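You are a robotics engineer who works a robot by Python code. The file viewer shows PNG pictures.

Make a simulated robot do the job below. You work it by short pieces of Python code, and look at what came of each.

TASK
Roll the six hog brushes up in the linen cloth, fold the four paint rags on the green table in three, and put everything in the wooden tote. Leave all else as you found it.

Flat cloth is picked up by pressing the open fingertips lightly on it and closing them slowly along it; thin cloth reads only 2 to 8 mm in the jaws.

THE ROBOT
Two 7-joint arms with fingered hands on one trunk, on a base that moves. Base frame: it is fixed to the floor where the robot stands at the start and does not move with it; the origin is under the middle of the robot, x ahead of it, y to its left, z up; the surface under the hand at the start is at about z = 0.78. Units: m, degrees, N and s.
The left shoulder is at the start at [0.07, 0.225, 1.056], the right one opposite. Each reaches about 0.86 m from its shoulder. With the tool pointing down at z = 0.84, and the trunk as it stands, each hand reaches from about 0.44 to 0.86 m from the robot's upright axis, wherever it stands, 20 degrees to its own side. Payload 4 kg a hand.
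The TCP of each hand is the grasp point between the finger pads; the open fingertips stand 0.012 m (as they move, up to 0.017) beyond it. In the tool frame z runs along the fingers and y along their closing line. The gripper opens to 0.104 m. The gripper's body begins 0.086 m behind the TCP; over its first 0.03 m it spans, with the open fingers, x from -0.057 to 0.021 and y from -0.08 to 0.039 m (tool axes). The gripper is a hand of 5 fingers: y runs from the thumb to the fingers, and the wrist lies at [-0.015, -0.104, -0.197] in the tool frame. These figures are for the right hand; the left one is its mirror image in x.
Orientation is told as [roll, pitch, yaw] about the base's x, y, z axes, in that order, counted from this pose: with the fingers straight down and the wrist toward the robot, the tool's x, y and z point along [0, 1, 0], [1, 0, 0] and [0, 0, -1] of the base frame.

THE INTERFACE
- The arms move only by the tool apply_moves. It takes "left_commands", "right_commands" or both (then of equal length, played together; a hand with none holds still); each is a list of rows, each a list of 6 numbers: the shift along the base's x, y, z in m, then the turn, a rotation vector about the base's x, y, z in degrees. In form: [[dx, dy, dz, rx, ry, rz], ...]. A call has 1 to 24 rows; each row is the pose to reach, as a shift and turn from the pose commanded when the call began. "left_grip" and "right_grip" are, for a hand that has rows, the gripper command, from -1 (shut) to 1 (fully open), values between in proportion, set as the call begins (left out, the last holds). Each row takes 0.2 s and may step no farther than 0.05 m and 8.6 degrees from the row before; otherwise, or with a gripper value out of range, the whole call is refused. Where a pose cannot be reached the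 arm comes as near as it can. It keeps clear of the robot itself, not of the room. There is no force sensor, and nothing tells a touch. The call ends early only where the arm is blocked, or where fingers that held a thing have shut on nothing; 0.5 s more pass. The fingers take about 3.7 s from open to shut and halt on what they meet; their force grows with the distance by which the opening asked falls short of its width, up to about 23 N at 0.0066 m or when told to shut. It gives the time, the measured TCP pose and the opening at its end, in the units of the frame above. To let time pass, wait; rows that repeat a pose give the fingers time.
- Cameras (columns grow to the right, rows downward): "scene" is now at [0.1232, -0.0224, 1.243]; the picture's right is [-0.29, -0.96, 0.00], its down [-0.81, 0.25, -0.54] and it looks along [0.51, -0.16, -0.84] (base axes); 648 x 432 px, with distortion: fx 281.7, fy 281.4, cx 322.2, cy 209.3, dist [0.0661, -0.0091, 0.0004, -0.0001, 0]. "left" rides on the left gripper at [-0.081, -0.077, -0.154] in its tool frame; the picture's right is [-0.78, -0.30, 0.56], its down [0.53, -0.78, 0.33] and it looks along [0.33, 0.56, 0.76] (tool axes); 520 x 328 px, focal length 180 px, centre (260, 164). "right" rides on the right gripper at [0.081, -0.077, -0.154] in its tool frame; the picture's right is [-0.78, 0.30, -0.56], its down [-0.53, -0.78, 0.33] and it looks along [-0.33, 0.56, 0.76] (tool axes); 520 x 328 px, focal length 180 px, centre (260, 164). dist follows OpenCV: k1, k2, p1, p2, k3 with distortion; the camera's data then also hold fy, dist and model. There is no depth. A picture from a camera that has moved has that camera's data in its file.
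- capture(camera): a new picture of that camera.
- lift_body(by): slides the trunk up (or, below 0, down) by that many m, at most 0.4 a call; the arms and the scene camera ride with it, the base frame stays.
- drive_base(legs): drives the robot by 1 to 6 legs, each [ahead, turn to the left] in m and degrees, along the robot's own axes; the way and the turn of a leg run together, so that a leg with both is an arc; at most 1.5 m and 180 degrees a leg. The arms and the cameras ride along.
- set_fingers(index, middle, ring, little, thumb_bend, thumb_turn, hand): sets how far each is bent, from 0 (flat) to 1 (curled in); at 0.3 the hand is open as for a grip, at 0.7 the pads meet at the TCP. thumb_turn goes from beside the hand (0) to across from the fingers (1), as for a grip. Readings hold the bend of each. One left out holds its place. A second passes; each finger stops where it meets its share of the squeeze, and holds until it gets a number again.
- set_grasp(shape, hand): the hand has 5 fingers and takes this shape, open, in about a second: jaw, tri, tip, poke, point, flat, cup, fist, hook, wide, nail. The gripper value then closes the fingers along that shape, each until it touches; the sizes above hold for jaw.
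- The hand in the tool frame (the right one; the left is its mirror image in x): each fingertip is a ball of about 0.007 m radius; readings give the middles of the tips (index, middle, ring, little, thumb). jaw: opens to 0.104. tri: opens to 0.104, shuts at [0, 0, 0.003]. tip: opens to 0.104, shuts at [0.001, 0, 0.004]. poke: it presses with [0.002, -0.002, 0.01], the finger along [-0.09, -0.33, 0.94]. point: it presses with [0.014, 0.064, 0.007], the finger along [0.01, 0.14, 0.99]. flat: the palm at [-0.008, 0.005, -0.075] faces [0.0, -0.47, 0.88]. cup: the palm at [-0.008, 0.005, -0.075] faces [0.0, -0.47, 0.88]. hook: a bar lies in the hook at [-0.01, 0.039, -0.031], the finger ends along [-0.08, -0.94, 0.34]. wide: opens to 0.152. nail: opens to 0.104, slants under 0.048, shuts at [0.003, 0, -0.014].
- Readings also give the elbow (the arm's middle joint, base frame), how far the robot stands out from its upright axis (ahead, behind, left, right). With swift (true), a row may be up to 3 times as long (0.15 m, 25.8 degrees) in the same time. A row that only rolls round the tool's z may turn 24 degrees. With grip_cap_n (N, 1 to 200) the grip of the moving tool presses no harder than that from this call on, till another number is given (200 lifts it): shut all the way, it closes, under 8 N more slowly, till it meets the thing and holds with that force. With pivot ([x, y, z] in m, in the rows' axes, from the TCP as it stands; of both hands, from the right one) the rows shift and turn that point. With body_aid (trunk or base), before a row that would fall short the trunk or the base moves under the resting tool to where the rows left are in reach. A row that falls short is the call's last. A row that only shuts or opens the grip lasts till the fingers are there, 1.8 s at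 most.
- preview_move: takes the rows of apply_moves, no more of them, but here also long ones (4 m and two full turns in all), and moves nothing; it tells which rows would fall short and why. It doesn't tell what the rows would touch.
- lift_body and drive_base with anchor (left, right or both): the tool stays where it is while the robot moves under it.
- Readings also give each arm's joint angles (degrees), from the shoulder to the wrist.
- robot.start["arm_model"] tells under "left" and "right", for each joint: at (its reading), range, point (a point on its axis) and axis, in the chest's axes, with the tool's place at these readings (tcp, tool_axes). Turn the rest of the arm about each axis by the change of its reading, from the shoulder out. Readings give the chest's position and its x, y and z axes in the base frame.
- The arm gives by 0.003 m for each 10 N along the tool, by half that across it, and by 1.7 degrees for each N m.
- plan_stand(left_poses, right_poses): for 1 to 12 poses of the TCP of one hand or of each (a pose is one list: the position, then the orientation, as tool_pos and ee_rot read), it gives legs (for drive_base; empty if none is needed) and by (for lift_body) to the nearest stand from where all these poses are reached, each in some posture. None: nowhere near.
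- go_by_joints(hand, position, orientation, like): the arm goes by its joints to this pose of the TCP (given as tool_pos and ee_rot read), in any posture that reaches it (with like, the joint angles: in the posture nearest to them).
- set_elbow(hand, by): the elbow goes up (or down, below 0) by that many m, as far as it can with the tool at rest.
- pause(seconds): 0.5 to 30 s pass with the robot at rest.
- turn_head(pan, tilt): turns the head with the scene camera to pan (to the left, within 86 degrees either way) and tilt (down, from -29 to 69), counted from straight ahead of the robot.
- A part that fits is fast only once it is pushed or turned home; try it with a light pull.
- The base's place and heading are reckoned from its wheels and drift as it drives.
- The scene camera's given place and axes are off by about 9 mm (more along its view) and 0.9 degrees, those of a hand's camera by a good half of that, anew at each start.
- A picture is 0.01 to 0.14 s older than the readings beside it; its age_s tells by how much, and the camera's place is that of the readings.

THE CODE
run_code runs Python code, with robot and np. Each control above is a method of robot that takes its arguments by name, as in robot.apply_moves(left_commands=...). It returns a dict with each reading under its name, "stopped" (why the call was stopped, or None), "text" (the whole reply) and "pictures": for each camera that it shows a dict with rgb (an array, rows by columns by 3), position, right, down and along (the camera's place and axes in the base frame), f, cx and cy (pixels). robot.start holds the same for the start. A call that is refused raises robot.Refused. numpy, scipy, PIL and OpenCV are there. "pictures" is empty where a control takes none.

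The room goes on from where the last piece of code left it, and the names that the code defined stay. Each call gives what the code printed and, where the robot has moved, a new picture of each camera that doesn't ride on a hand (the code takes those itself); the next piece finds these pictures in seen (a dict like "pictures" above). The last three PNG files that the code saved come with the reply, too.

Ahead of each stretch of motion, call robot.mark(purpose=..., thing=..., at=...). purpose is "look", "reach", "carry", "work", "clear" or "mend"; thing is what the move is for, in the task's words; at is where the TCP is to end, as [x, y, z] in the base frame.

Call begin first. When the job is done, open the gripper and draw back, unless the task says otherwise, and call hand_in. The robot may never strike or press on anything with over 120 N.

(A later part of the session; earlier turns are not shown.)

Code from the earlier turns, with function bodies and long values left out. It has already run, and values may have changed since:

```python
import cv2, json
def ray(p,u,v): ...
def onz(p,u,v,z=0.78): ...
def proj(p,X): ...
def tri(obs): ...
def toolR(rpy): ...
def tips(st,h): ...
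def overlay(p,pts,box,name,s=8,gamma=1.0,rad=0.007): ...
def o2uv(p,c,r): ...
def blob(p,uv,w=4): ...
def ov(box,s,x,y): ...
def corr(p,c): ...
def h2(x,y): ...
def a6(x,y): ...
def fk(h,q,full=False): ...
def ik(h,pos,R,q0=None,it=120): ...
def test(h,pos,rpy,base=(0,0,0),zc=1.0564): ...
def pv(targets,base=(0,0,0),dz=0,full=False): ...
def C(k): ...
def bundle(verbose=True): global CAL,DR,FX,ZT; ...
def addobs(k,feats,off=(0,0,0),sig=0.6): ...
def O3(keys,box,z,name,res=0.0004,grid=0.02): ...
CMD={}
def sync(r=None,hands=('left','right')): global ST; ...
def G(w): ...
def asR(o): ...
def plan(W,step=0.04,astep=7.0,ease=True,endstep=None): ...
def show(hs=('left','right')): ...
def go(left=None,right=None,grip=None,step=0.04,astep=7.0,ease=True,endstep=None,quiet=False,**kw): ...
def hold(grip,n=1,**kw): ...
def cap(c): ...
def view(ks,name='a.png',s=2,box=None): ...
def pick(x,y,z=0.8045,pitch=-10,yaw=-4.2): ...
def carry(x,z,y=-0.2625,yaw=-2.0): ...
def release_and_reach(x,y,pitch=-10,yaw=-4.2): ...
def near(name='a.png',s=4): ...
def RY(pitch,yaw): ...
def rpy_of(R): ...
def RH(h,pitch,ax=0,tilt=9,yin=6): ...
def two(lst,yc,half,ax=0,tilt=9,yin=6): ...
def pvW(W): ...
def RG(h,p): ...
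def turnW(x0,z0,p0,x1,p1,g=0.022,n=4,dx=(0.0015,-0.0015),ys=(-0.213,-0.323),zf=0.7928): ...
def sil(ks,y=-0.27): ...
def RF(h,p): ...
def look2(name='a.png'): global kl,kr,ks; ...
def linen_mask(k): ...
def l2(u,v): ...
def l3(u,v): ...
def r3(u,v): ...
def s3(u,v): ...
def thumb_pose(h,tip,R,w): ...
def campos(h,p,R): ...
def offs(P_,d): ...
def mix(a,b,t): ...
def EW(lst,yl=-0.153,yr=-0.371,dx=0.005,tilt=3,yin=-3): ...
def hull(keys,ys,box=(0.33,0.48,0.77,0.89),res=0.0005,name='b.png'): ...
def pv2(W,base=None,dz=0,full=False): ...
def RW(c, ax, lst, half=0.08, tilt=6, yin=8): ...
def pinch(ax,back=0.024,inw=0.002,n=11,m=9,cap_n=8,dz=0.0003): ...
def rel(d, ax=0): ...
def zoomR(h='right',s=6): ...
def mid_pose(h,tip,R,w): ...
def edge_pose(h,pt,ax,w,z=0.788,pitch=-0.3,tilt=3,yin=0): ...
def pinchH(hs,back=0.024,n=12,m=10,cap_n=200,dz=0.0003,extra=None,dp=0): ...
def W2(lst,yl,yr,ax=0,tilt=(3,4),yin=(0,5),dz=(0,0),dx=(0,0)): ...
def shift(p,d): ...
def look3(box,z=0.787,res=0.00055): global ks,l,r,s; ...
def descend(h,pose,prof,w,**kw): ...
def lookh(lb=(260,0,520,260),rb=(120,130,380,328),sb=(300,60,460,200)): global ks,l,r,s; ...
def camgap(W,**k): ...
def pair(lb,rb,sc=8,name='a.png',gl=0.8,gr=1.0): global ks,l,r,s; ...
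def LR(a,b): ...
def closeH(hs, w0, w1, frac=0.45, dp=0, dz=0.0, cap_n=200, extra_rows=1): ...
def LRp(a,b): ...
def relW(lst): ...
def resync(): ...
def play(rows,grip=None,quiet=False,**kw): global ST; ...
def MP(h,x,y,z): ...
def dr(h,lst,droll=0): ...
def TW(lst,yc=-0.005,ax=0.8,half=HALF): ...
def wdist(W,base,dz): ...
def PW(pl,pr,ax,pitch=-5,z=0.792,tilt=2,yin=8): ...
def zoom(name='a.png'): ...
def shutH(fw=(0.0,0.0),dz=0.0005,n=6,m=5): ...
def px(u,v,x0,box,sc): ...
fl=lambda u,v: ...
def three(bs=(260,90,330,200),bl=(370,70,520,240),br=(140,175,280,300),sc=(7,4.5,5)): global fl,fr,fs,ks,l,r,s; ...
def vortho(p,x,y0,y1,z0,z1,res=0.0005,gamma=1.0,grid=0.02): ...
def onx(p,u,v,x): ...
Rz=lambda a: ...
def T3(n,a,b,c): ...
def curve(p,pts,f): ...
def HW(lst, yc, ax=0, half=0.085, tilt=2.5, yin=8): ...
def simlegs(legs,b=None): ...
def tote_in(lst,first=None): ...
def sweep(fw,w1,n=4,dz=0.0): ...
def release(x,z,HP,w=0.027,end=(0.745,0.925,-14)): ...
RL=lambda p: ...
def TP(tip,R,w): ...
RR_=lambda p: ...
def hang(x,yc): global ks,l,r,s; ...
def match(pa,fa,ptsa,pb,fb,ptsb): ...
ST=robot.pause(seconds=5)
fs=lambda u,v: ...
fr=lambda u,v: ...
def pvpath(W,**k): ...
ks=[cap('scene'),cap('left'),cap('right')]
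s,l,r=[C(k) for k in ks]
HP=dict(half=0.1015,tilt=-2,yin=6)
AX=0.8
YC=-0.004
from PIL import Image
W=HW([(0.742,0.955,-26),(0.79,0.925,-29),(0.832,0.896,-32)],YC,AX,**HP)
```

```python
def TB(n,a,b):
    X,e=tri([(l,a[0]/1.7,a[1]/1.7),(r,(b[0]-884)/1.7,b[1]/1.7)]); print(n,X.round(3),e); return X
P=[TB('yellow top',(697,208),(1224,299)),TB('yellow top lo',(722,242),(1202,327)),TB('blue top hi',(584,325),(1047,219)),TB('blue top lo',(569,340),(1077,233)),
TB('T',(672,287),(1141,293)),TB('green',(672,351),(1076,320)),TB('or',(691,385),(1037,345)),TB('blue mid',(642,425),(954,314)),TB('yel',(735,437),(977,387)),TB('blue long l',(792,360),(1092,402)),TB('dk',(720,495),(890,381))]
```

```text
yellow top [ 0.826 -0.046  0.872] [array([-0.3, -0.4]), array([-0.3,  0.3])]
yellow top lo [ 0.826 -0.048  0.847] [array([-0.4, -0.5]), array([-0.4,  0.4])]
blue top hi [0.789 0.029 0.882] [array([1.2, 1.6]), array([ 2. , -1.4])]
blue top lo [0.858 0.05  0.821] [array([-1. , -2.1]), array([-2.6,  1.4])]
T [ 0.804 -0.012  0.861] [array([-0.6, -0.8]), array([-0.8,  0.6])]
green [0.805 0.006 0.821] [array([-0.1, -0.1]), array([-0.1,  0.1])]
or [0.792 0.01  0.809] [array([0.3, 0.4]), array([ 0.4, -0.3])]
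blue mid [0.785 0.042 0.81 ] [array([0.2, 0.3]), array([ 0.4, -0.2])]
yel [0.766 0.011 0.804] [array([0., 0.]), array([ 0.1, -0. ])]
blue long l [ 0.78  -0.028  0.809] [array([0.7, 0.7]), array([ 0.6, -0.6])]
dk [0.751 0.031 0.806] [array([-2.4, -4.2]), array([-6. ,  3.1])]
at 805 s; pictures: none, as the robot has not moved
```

```python
robot.mark(purpose='work',thing='red paint rag (fold in three in the tote)',at=[0.752,YC,0.832])
W=HW([(0.824,0.881,-30),(0.792,0.856,-25),(0.752,0.832,-20)],YC,AX,**HP)
print(pvpath(W,step=0.014))
go(**W,step=0.014)
look3((0.62,0.90,-0.18,0.18),0.815,0.0006)
Image.fromarray(overlay(s,[],(200,0,380,140),None,6,2.0)).save('c.png')
```

```text
every row is in reach
t807.1 left [0.7508, 0.0972, 0.8324] [4.1, -19.6, -5.4] w 0.0 err mm [0.2, -0.3, 0.4] elb [0.31, 0.243, 1.043]
t807.1 right [0.7533, -0.1058, 0.8321] [-4.0, -19.8, 7.1] w 0.0 err mm [-0.1, -0.3, 0.1] elb [0.406, -0.379, 0.97]
Traceback (most recent call last):
  File "code300", line 5, in <module>
    look3((0.62,0.90,-0.18,0.18),0.815,0.0006)
    ~~~~~^^^^^^^^^^^^^^^^^^^^^^^^^^^^^^^^^^^^^
  File "code138", line 8, in look3
    ks=[cap('scene'),cap('left'),cap('right')]; s,l,r=[C(k) for k in ks]
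        ~~~^^^^^^^^^
  File "code14", line 53, in cap
    NP[0]+=1; k=c+str(NP[0]); P[k]=robot.capture(camera=c)['pictures'][c]; CAMOF[k]=c; EP[k]=CUR; return k
                              ~^^^
TypeError: list indices must be integers or slices, not str
at 807 s; pictures: scene
```

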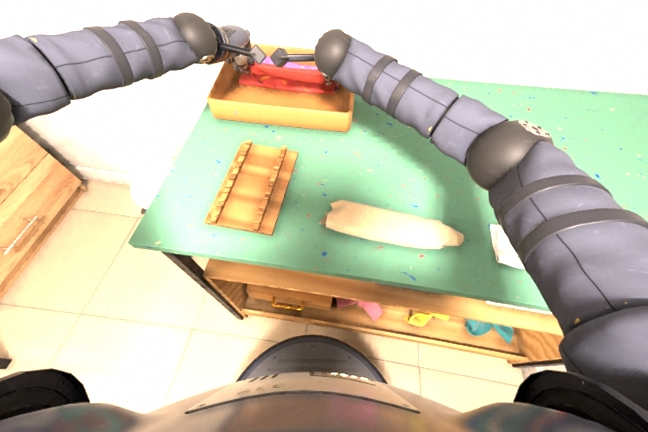

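```python
P={}
look3((0.62,0.90,-0.18,0.18),0.815,0.0006)
Image.fromarray(overlay(s,[],(200,0,380,140),None,6,2.0)).save('c.png')
```

```text
at 807 s; pictures: a.png, b.png, c.png
```

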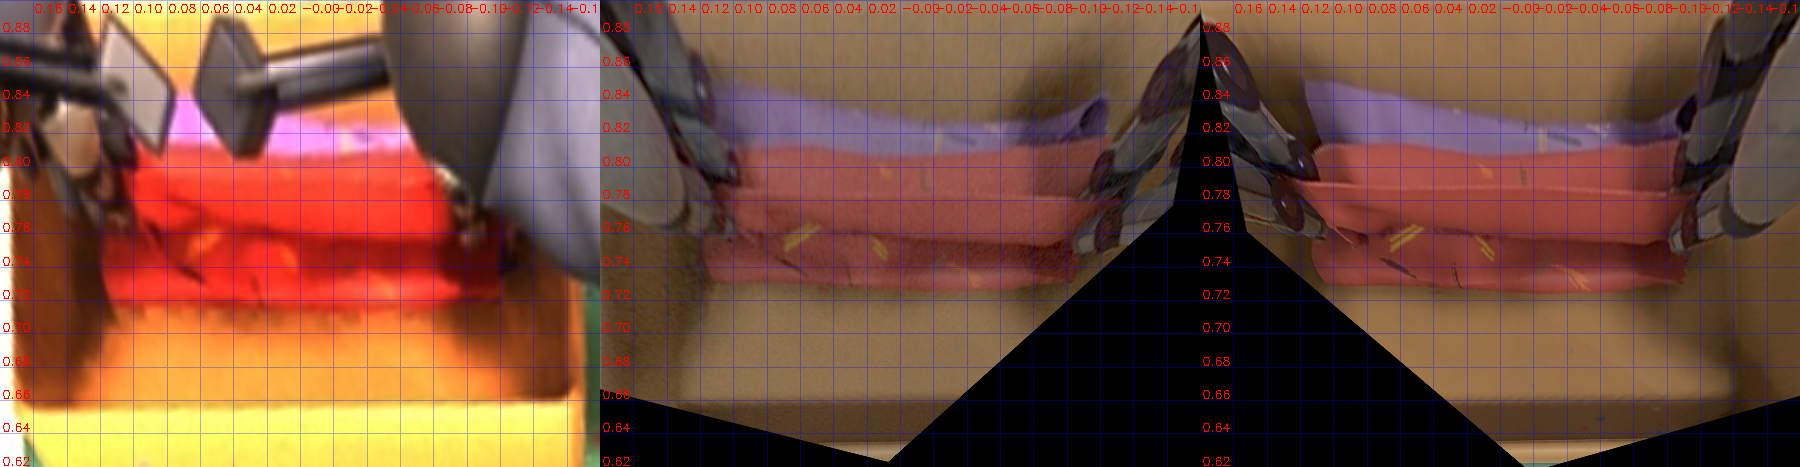

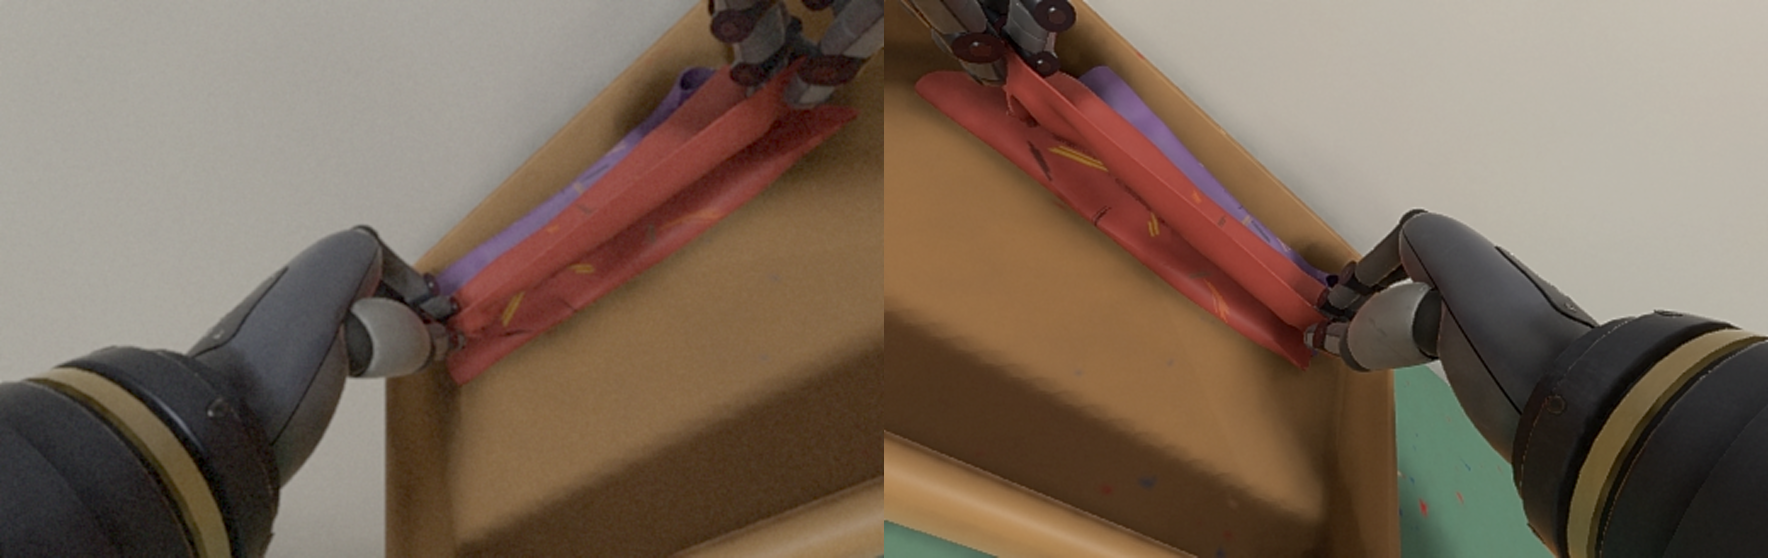

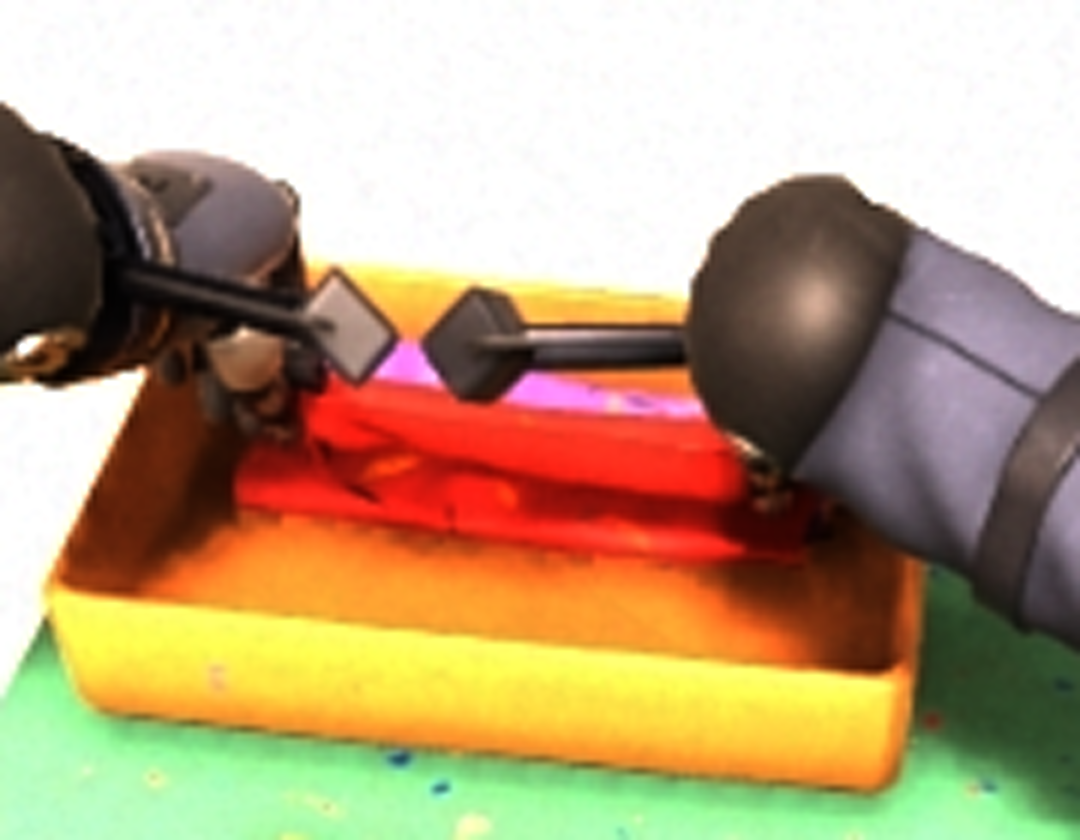

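```python
W=HW([(0.738,0.826,-26)],YC,AX,**HP)
print(pvpath(W,step=0.006))
go(**W,step=0.006)
robot.mark(purpose='clear',thing='red paint rag',at=[0.70,YC,0.93])
r1=plan(HW([(0.729,0.831,-26)],YC,AX,**HP),step=0.0022,ease=False)
r2=plan(HW([(0.729,0.831,-26),(0.719,0.846,-25),(0.708,0.885,-21),(0.70,0.93,-14)],YC,AX,**HP),step=0.018)
k=r2['left'][:,2]>0.008
print(len(r1['left']),k.sum())
play({h:np.vstack([r1[h],r2[h][k]]) for h in r1},{'left':G(0.027),'right':G(0.027)})
look3((0.62,0.90,-0.18,0.18),0.81,0.0006)
Image.fromarray(overlay(s,[],(200,0,380,140),None,6,2.0)).save('c.png')
```

```text
every row is in reach
t808.5 left [0.737, 0.0963, 0.8262] [4.9, -25.7, -5.7] w 0.0 err mm [0.4, -1.2, 0.2] elb [0.293, 0.263, 1.021]
t808.5 right [0.7396, -0.1061, 0.8256] [-4.9, -25.6, 7.4] w 0.0 err mm [0.2, -0.6, -0.4] elb [0.402, -0.394, 0.958]
5 7
t811.4 left [0.6988, 0.0969, 0.9305] [3.7, -13.8, -5.5] w 0.0277 err mm [0.2, -0.6, 0.5] elb [0.285, 0.274, 1.099]
t811.4 right [0.7007, -0.1055, 0.9301] [-3.6, -13.7, 7.0] w 0.0269 err mm [-0.7, -0.0, 0.1] elb [0.416, -0.392, 1.016]
at 811 s; pictures: scene, a.png, b.png, c.png
```

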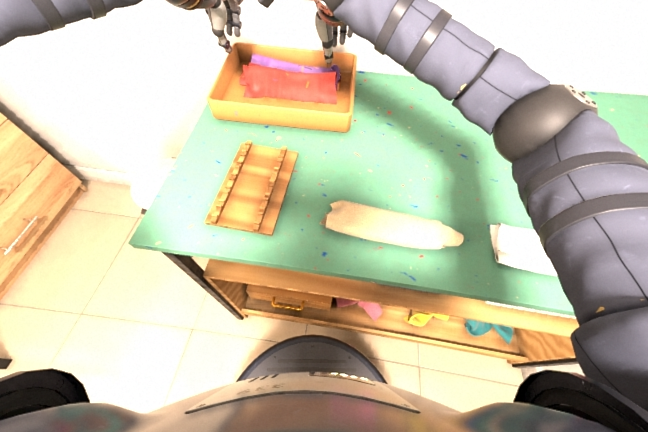

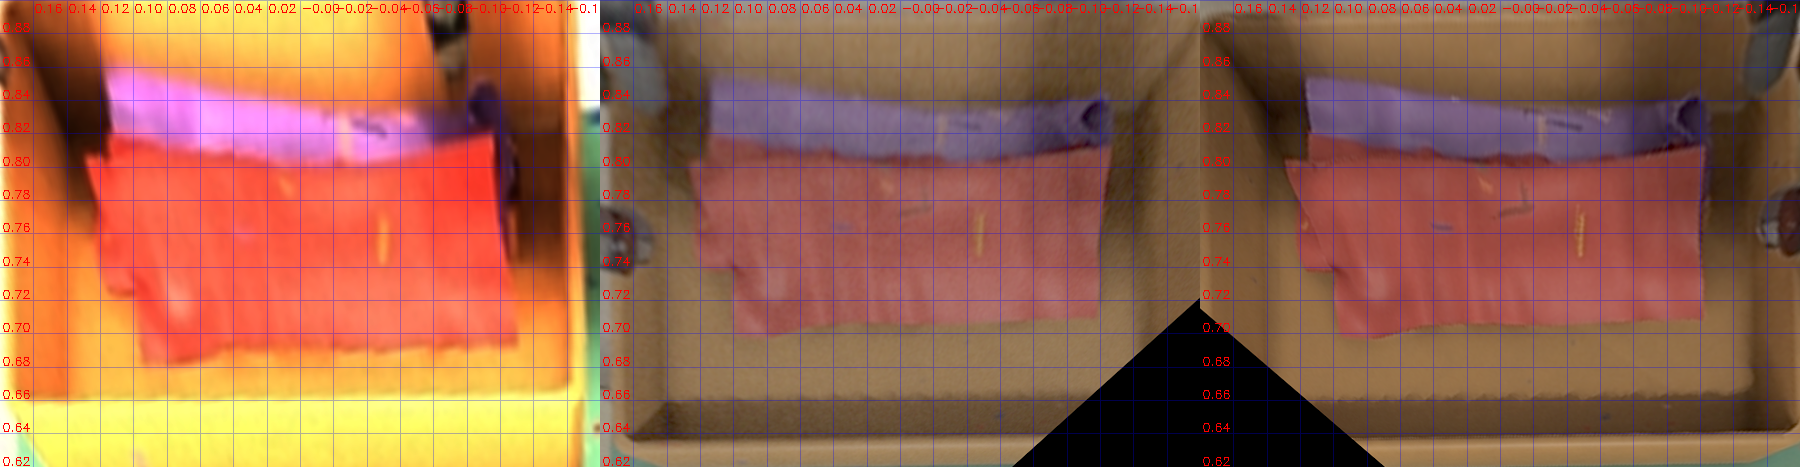

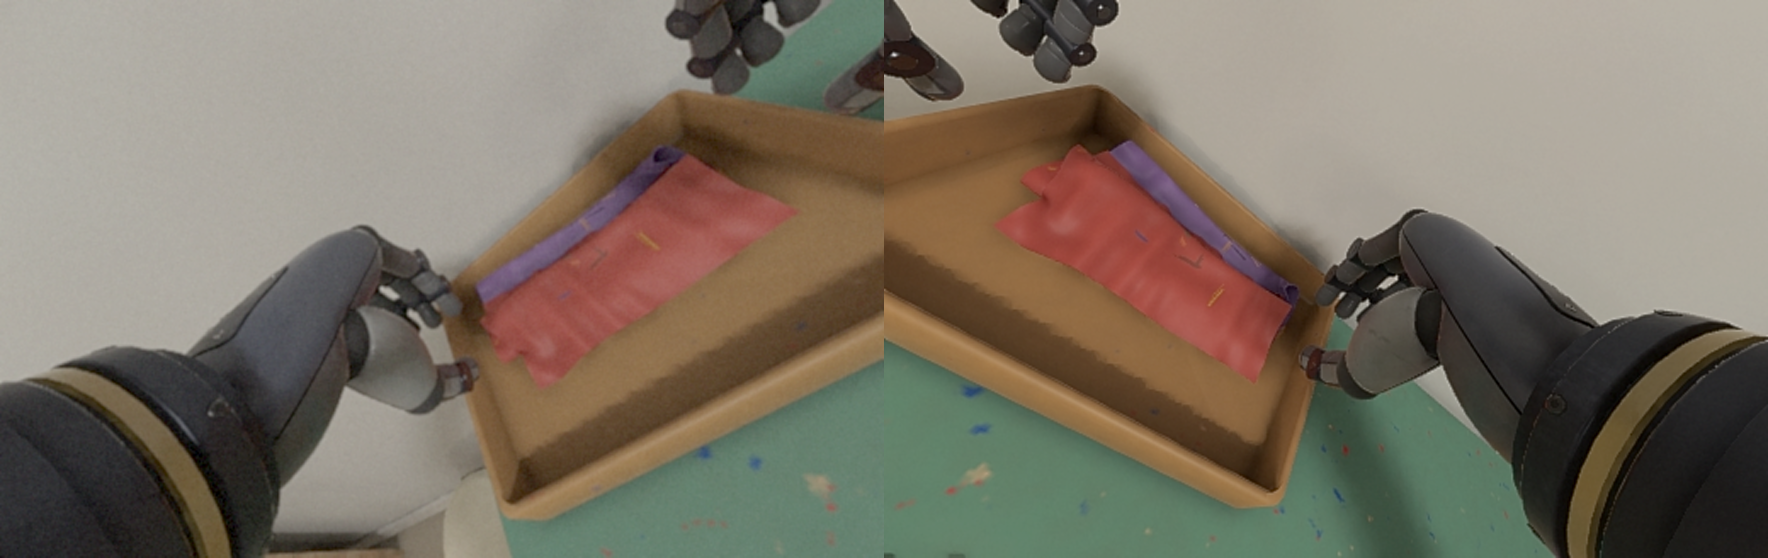

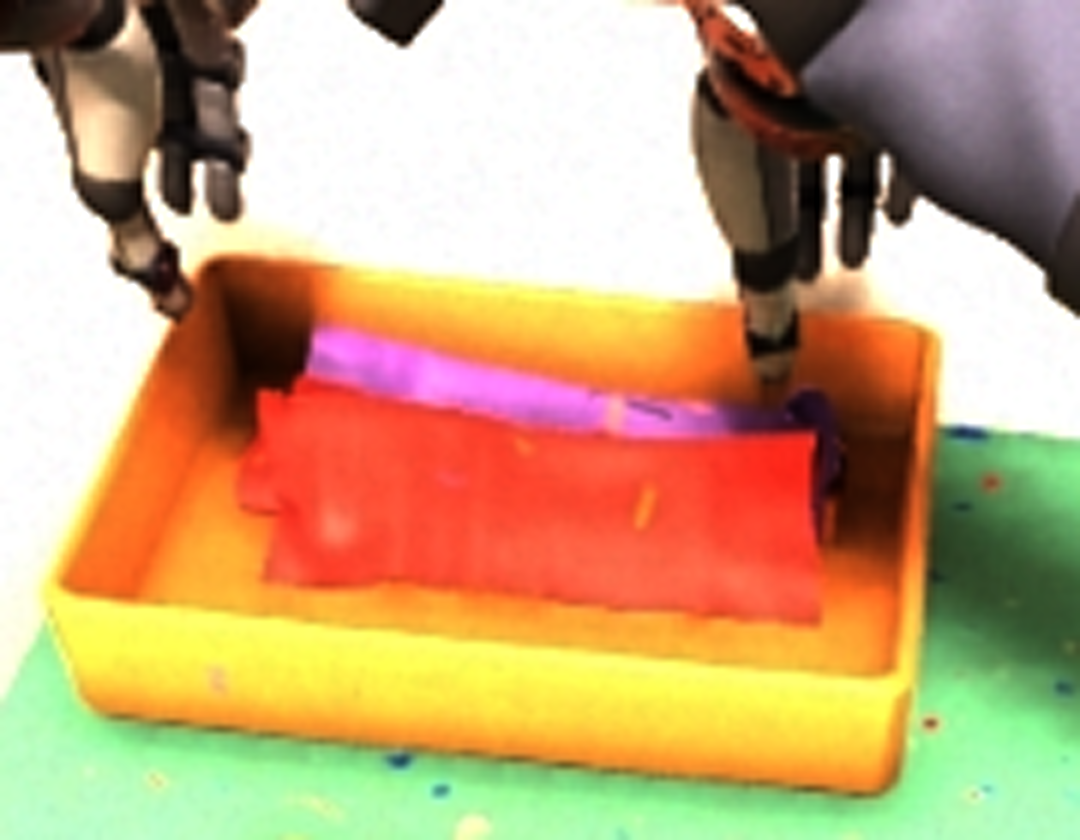

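```python
_=TB('top corner L',(541,388),(996,227)),TB('top corner R',(798,210),(1257,382)),TB('far fold R',(686,156),(1291,302)),TB('near fold L',(497,350),(1021,180)),TB('far fold L',(483,326),(1077,146)),TB('blue',(565,296),(1141,236)),TB('yel lo',(659,249),(1209,305)),TB('yel hi',(638,233),(1224,288)),TB('T',(605,254),(1199,266)),TB('or',(575,260),(1185,241))
a=np.hstack([overlay(l,[],(270,70,480,240),None,4.4,0.7),overlay(r,[],(50,70,260,240),None,4.4,0.85)])
Image.fromarray(a).save('a.png')
O3(ks,(0.68,0.87,-0.14,0.15),0.792,'c.png',res=0.0005)
```

```text
top corner L [0.709 0.104 0.789] [array([0. , 0.1]), array([ 0.1, -0. ])]
top corner R [ 0.728 -0.136  0.777] [array([-0.4, -0.5]), array([-0.3,  0.3])]
far fold R [ 0.788 -0.11   0.836] [array([-0.7, -1.2]), array([-0.9,  0.7])]
near fold L [0.74  0.114 0.82 ] [array([3. , 3.1]), array([ 3.6, -4.4])]
far fold L [0.787 0.12  0.82 ] [array([-0.7, -1.6]), array([-2.2,  1. ])]
blue [0.764 0.035 0.809] [array([-0.3, -0.5]), array([-0.5,  0.4])]
yel lo [ 0.75  -0.049  0.805] [array([-0.3, -0.4]), array([-0.3,  0.3])]
yel hi [ 0.781 -0.051  0.8  ] [array([-0.4, -0.6]), array([-0.5,  0.4])]
T [ 0.783 -0.018  0.8  ] [array([-0.4, -0.6]), array([-0.6,  0.4])]
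or [0.788 0.007 0.813] [array([-0.1, -0.2]), array([-0.2,  0.2])]
at 811 s; pictures: a.png, c.png
```

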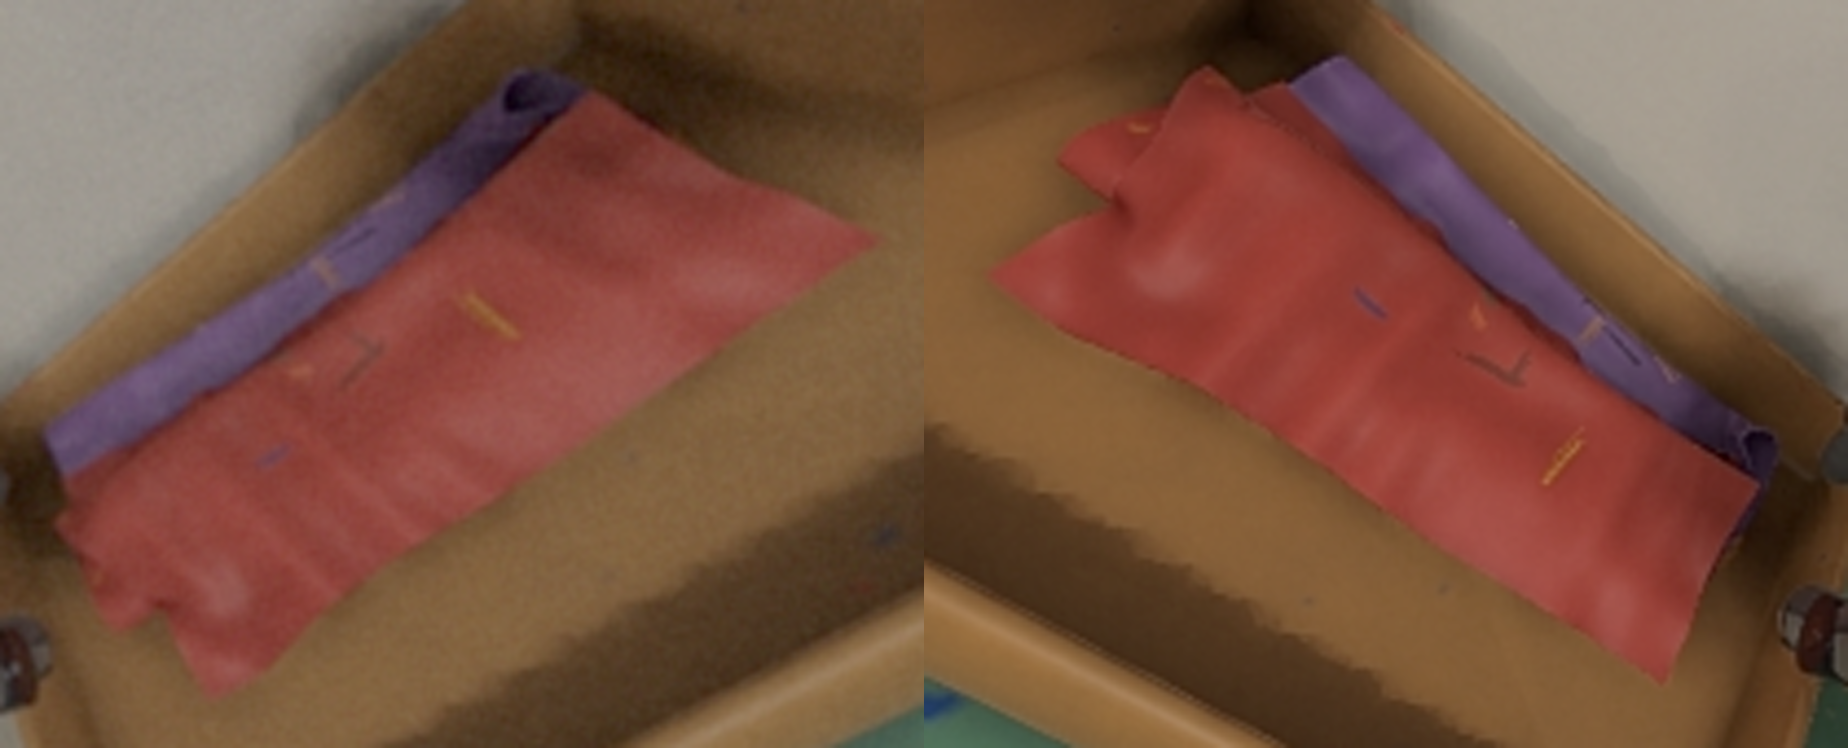

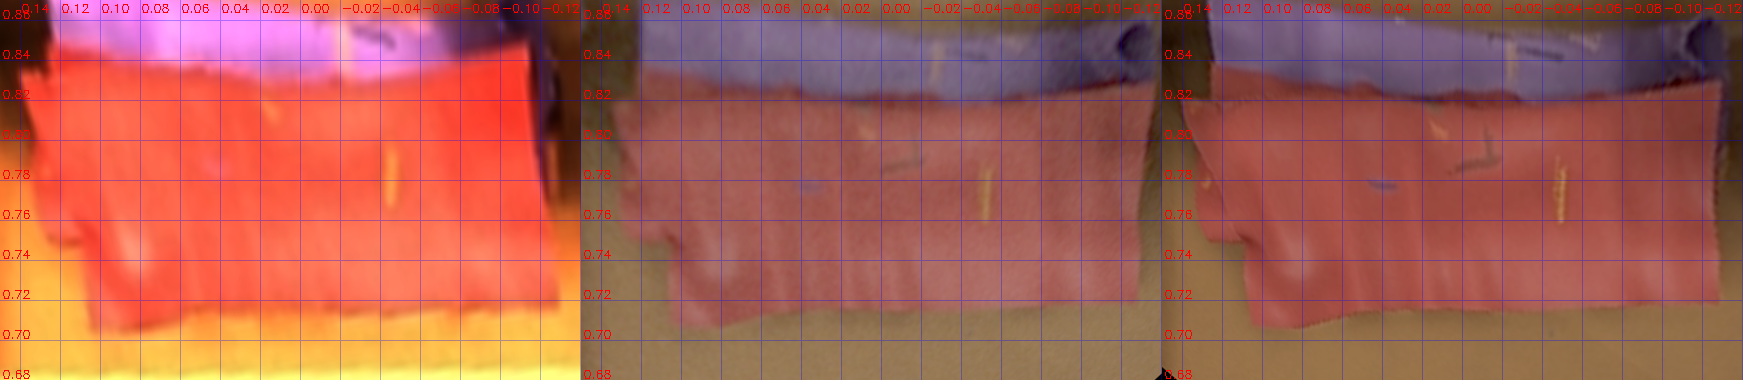

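```python
print(ST['left_fingertips'],ST['right_fingertips'])
def thumbW(lst,ys=(0.082,-0.078),tilt=2,yin=6,ax=0.0):
    W={}
    for h,y in zip(('left','right'),ys):
        tp=np.array(ST[h+'_fingertips'][4]); W[h]=[]
        for x,zb,p in lst:
            R=RH(h,p,ax,tilt,yin); W[h].append((np.array([x,y,zb+0.007])-R@tp,R))
    return W
for tl,yi in ((2,6),(4,8),(6,8)):
    W=thumbW([(0.75,0.85,-25),(0.774,0.812,-30),(0.776,0.8015,-30)],tilt=tl,yin=yi)
    print(camgap(W),[w[0].round(3) for w in W['left']],pvpath(W))
```

```text
[[-0.0052, 0.0214, 0.0037], [0.0112, 0.0212, 0.0044], [0.0281, 0.0206, -0.0002], [0.0435, 0.0233, -0.0115], [0.0003, -0.0212, 0.003]] [[0.006, 0.0206, 0.0036], [-0.0115, 0.0204, 0.0042], [-0.028, 0.0213, 0.0008], [-0.0428, 0.0243, -0.0117], [0.0, -0.0215, 0.0031]]
[[0.039 0.029 0.022 0.021 0.021 0.021]
 [0.188 0.169 0.156 0.155 0.155 0.155]] [array([0.768, 0.08 , 0.869]), array([0.791, 0.08 , 0.832]), array([0.793, 0.08 , 0.822])] every row is in reach
[[0.044 0.039 0.037 0.037 0.037 0.037]
 [0.188 0.168 0.155 0.154 0.154 0.154]] [array([0.768, 0.079, 0.869]), array([0.791, 0.079, 0.832]), array([0.793, 0.079, 0.822])] every row is in reach
[[0.047 0.048 0.048 0.049 0.048 0.048]
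 [0.188 0.168 0.155 0.154 0.154 0.154]] [array([0.768, 0.079, 0.869]), array([0.79 , 0.079, 0.832]), array([0.792, 0.079, 0.822])] every row is in reach
at 811 s; pictures: scene
```

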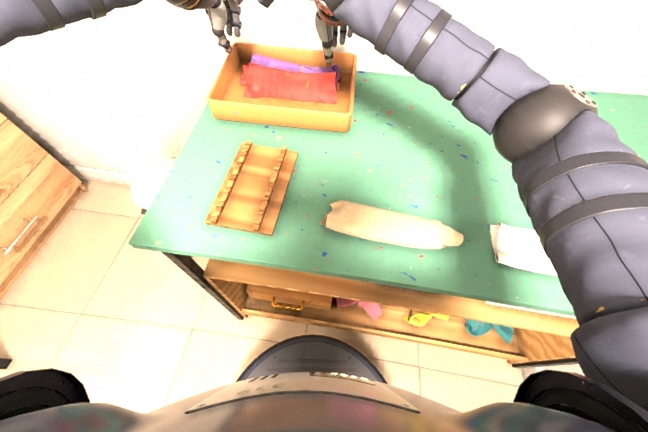

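```python
robot.mark(purpose='mend',thing='red paint rag (square up the top flap)',at=[0.792,0.0,0.823])
W=thumbW([(0.745,0.855,-25),(0.772,0.814,-30),(0.775,0.802,-30)],tilt=6,yin=8)
go(**W,step=0.025,endstep=0.003)
for h in ('left','right'): print(h,tips(ST,h)[[0,1,2,4]].round(4).tolist(),ST[h+'_fingertips'][4])
look3((0.68,0.87,-0.14,0.15),0.803,0.0005)
kA=list(ks)
```

```text
t813.7 left [0.7912, 0.078, 0.8223] [-1.4, -30.2, -9.4] w 0.0277 err mm [-0.3, -1.1, -0.1] elb [0.318, 0.22, 1.004]
t813.7 right [0.7911, -0.0762, 0.8227] [1.1, -30.3, 9.5] w 0.0269 err mm [-0.6, -0.9, 0.1] elb [0.399, -0.356, 0.952]
left [[0.8104, 0.0695, 0.83], [0.8134, 0.0856, 0.8289], [0.8136, 0.1028, 0.8322], [0.7747, 0.081, 0.809]] [0.0003, -0.0212, 0.003]
right [[0.8094, -0.067, 0.8301], [0.8126, -0.0842, 0.8292], [0.8145, -0.1006, 0.8323], [0.7743, -0.0789, 0.8092]] [0.0, -0.0215, 0.0031]
at 814 s; pictures: scene, a.png, b.png
```

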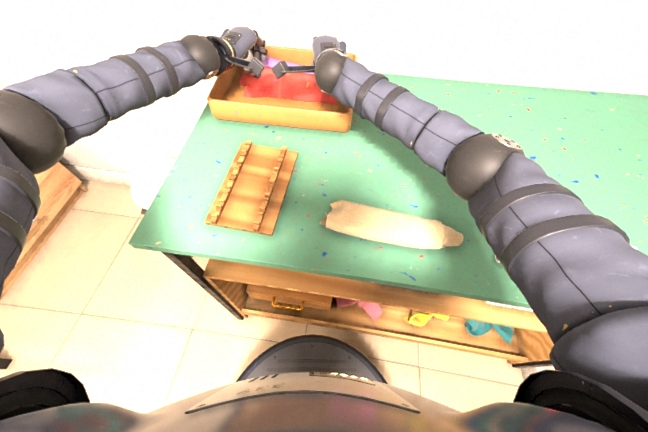

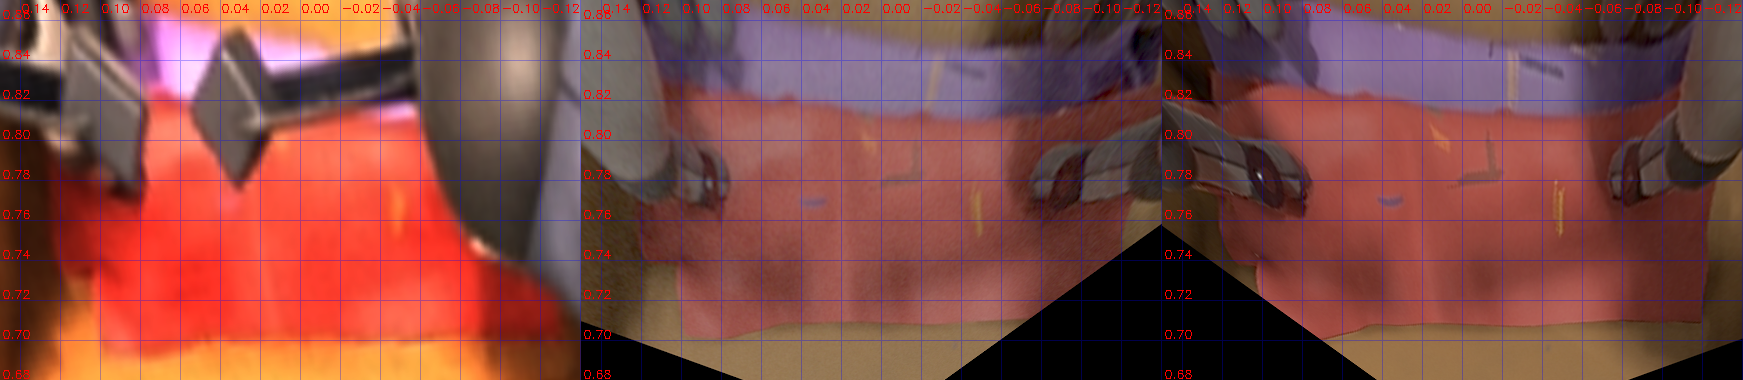

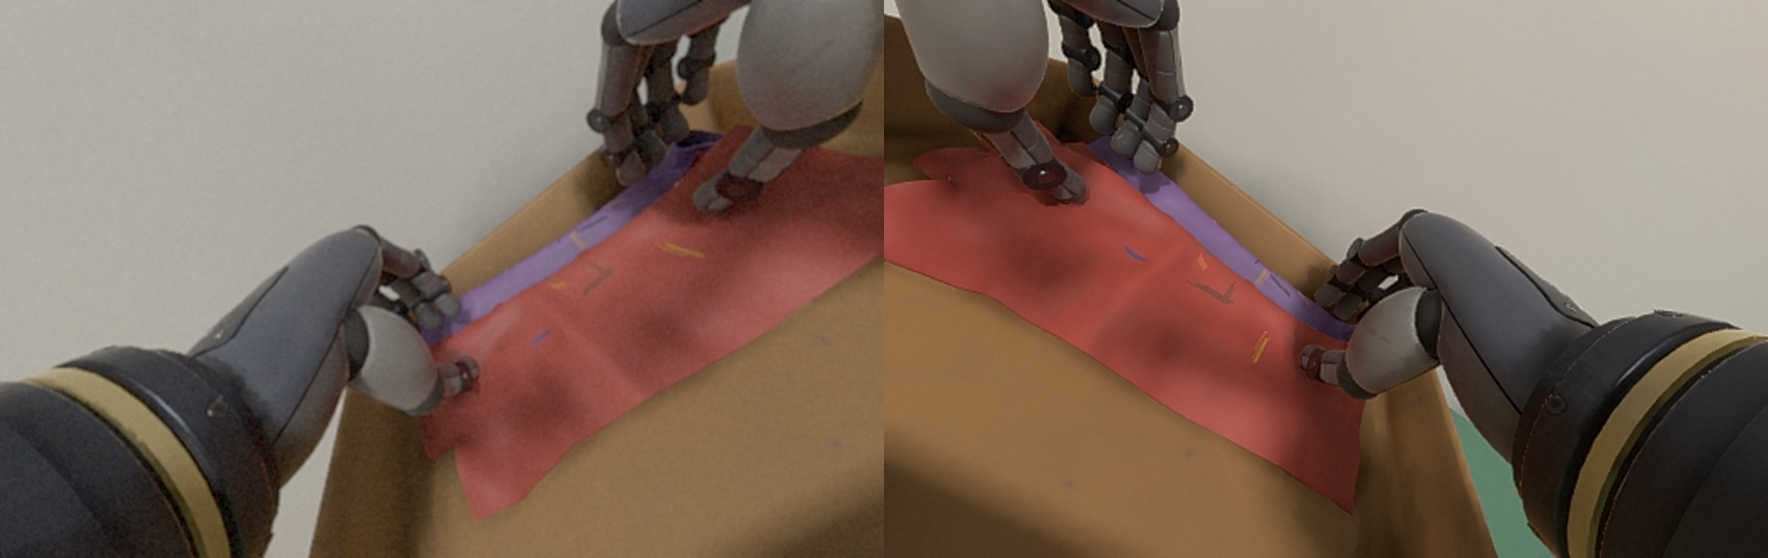

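```python
W=thumbW([(0.778,0.8008,-30),(0.789,0.8012,-30)],tilt=6,yin=8)
go(**W,step=0.004,ease=False)
for h in ('left','right'): print(h,tips(ST,h)[[0,1,2,4]].round(4).tolist(),ST[h+'_fingertips'][4])
look3((0.68,0.87,-0.14,0.15),0.803,0.0005)
```

```text
t814.9 left [0.8057, 0.0783, 0.8213] [-1.2, -30.6, -9.4] w 0.0282 err mm [0.2, -0.8, -0.3] elb [0.328, 0.203, 1.01]
t814.9 right [0.8056, -0.0762, 0.8216] [1.0, -30.3, 9.6] w 0.0269 err mm [-0.1, -0.9, -0.2] elb [0.4, -0.343, 0.958]
left [[0.8248, 0.0698, 0.8291], [0.8278, 0.0859, 0.8281], [0.828, 0.1031, 0.8315], [0.7881, 0.0813, 0.8063]] [0.0002, -0.023, 0.0038]
right [[0.8239, -0.067, 0.829], [0.8271, -0.0842, 0.8281], [0.829, -0.1006, 0.8312], [0.7888, -0.079, 0.8081]] [0.0, -0.0215, 0.0031]
at 815 s; pictures: scene, a.png, b.png
```

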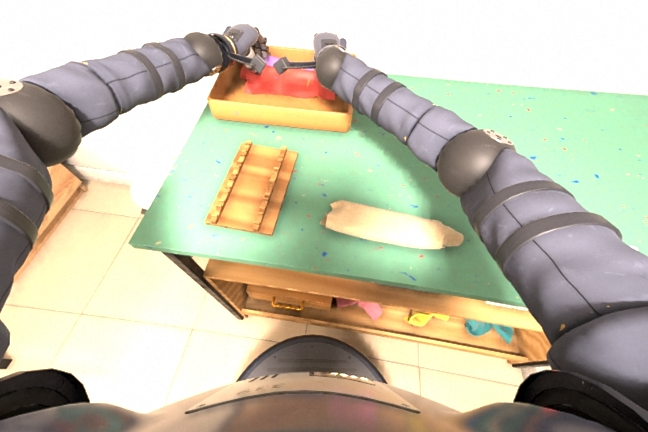

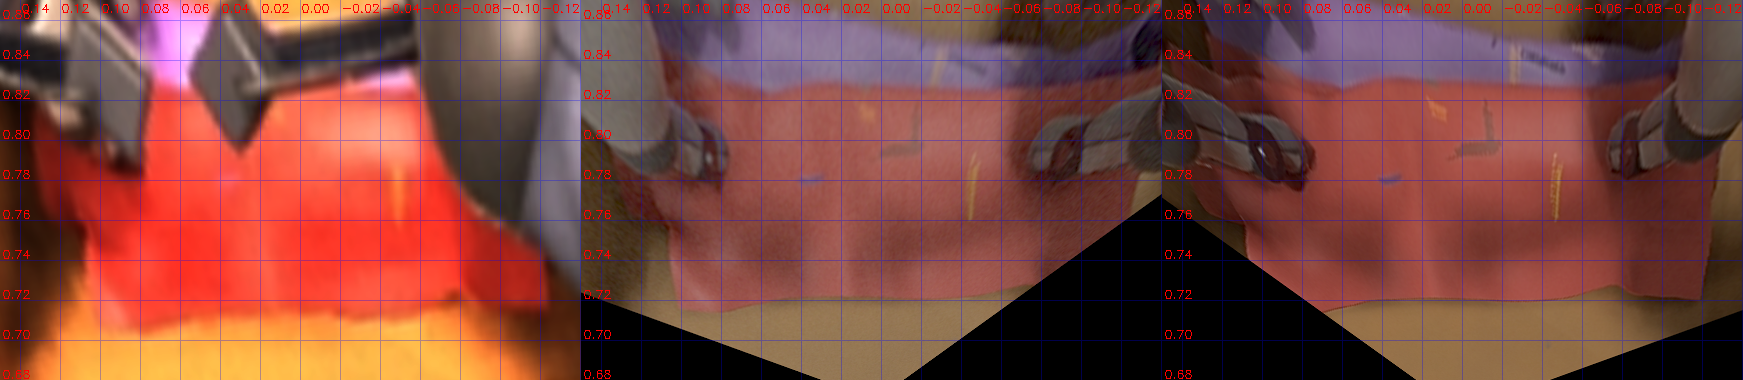

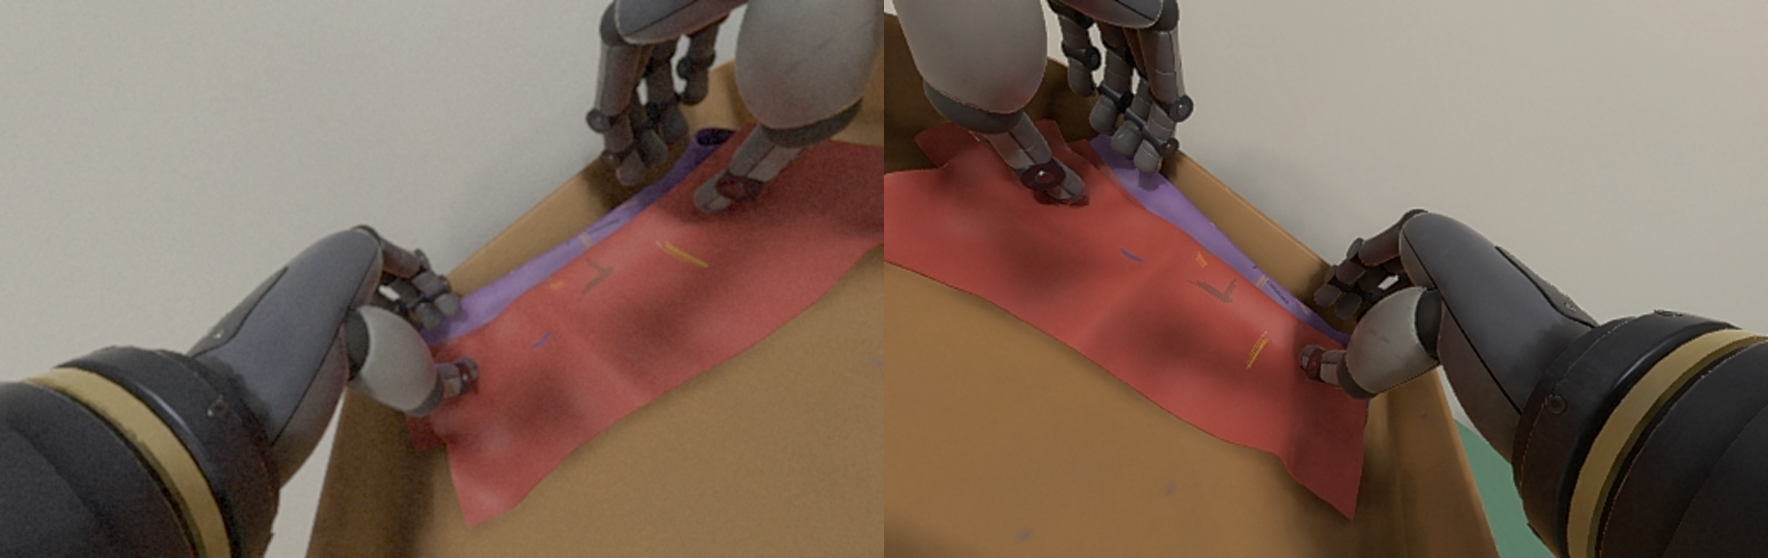

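```python
s0,l0,r0=[C(k) for k in kA]
def ort(c,box,z,res=0.0004,g=0.7):
    x0,x1,y0,y1=box; xs=np.arange(x1,x0,-res); ys=np.arange(y1,y0,-res); X,Y=np.meshgrid(xs,ys,indexing='ij')
    uv=proj(c,np.stack([X.ravel(),Y.ravel(),np.full(X.size,z)],1)).reshape(X.shape+(2,)).astype(np.float32)
    im=cv2.remap(c['rgb'],uv[...,0],uv[...,1],cv2.INTER_CUBIC); im=(255*(im/255.)**g).astype(np.uint8); ov=im.copy()
    for x in np.arange(np.ceil(x0/0.02)*0.02,x1,0.02):
        k=int(round((x1-x)/res)); cv2.line(ov,(0,k),(im.shape[1],k),(0,0,255),1)
    for y in np.arange(np.ceil(y0/0.02)*0.02,y1,0.02):
        k=int(round((y1-y)/res)); cv2.line(ov,(k,0),(k,im.shape[0]),(0,0,255),1)
    im=cv2.addWeighted(ov,0.25,im,0.75,0)
    for x in np.arange(np.ceil(x0/0.02)*0.02,x1,0.02): cv2.putText(im,'%.2f'%x,(2,int(round((x1-x)/res))-2),0,0.4,(255,255,0),1)
    for y in np.arange(np.ceil(y0/0.04)*0.04,y1,0.04): cv2.putText(im,'%.2f'%y,(int(round((y1-y)/res))+1,12),0,0.4,(255,255,0),1)
    return im
bx=(0.69,0.88,-0.14,0.17)
Image.fromarray(np.vstack([np.hstack([ort(c,bx,0.80,0.0005,g) for c,g in zip(cs,(1.5,0.6,0.7))]) for cs in ((s0,l0,r0),(s,l,r))])).save('a.png')
```

```text
at 815 s; pictures: a.png
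```

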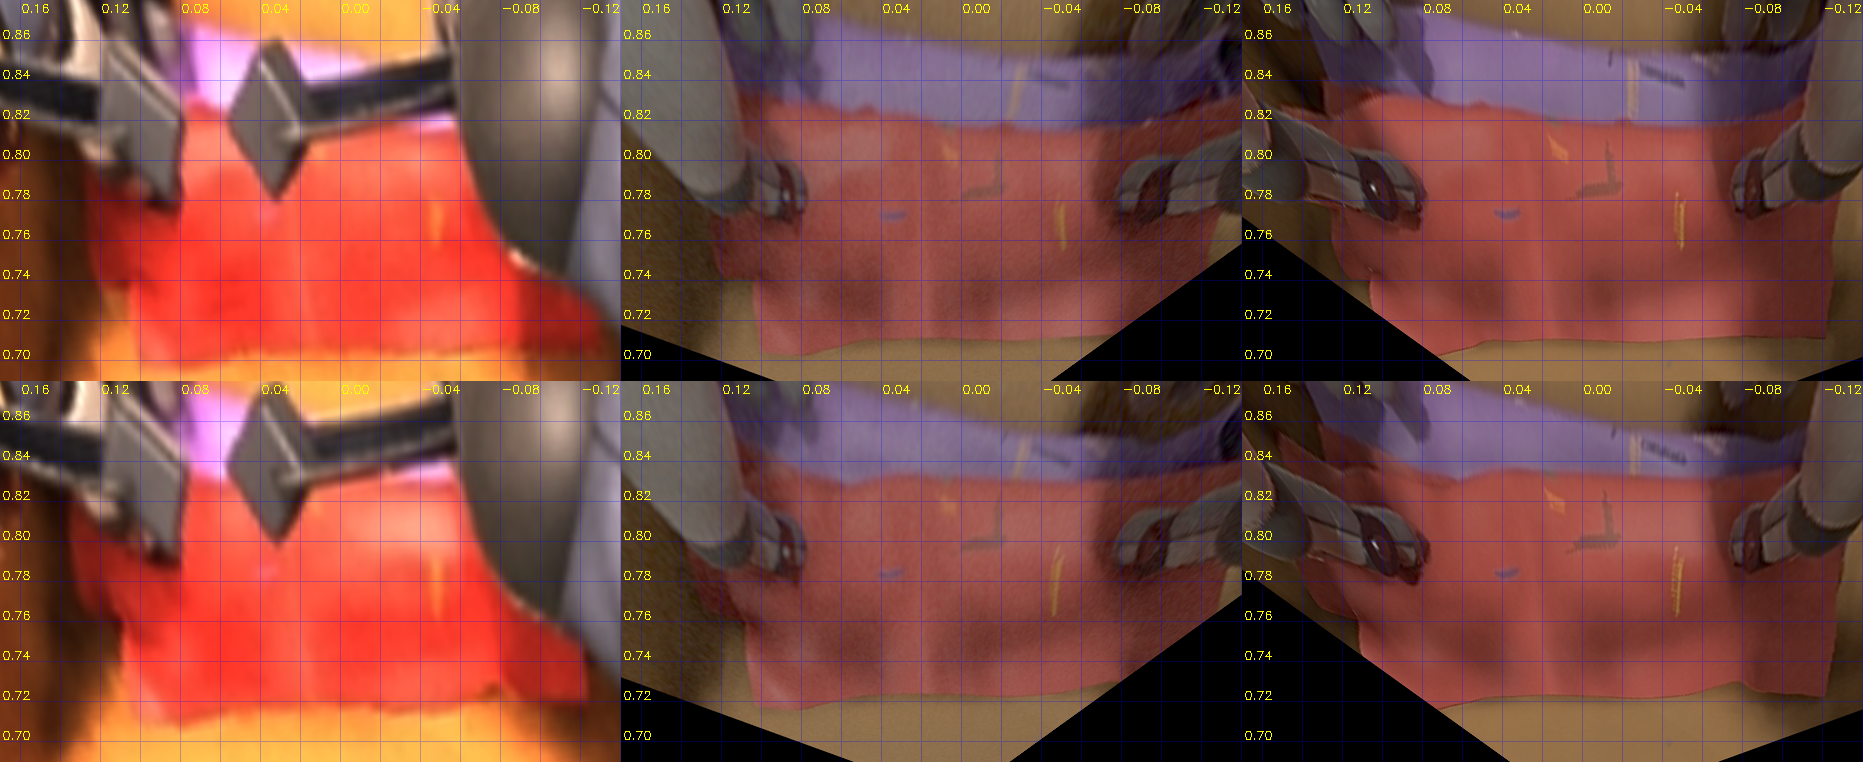

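```python
kB=list(ks); s0,l0,r0=s,l,r
Wl=thumbW([(0.7895,0.8032,-30),(0.799,0.8042,-30)],tilt=6,yin=8); Wr=thumbW([(0.791,0.8018,-30),(0.798,0.8026,-30)],tilt=6,yin=8)
# left thumb reading is deflected by load: aim with the hand pose instead
pl,Rl=CMD['left']; pr,Rr=CMD['right']
go(left=[(pl+[0.001,0,0.0022],Rl),(pl+[0.011,0,0.0036],Rl)],right=[(pr+[0.002,0,0.0005],Rr),(pr+[0.009,0,0.0014],Rr)],step=0.003,ease=False)
for h in ('left','right'): print(h,tips(ST,h)[[0,1,2,4]].round(4).tolist(),ST[h+'_fingertips'][4])
look3((0.68,0.87,-0.14,0.15),0.803,0.0005)
Image.fromarray(np.vstack([np.hstack([ort(c,bx,0.80,0.0005,g) for c,g in zip(cs,(1.5,0.6,0.7))]) for cs in ((s0,l0,r0),(s,l,r))])).save('a.png')
```

```text
t816.5 left [0.8166, 0.0781, 0.8251] [-1.2, -30.6, -9.4] w 0.0278 err mm [0.1, -1.0, -0.1] elb [0.338, 0.185, 1.026]
t816.5 right [0.814, -0.0759, 0.8228] [1.1, -30.3, 9.5] w 0.0269 err mm [-0.7, -0.6, -0.4] elb [0.4, -0.333, 0.962]
left [[0.8357, 0.0696, 0.8329], [0.8387, 0.0857, 0.8319], [0.8389, 0.1029, 0.8353], [0.799, 0.0811, 0.8101]] [0.0002, -0.023, 0.0038]
right [[0.8323, -0.0667, 0.8302], [0.8355, -0.0839, 0.8293], [0.8374, -0.1003, 0.8324], [0.7972, -0.0786, 0.8093]] [0.0, -0.0215, 0.0031]
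at 817 s; pictures: scene, b.png, a.png
```

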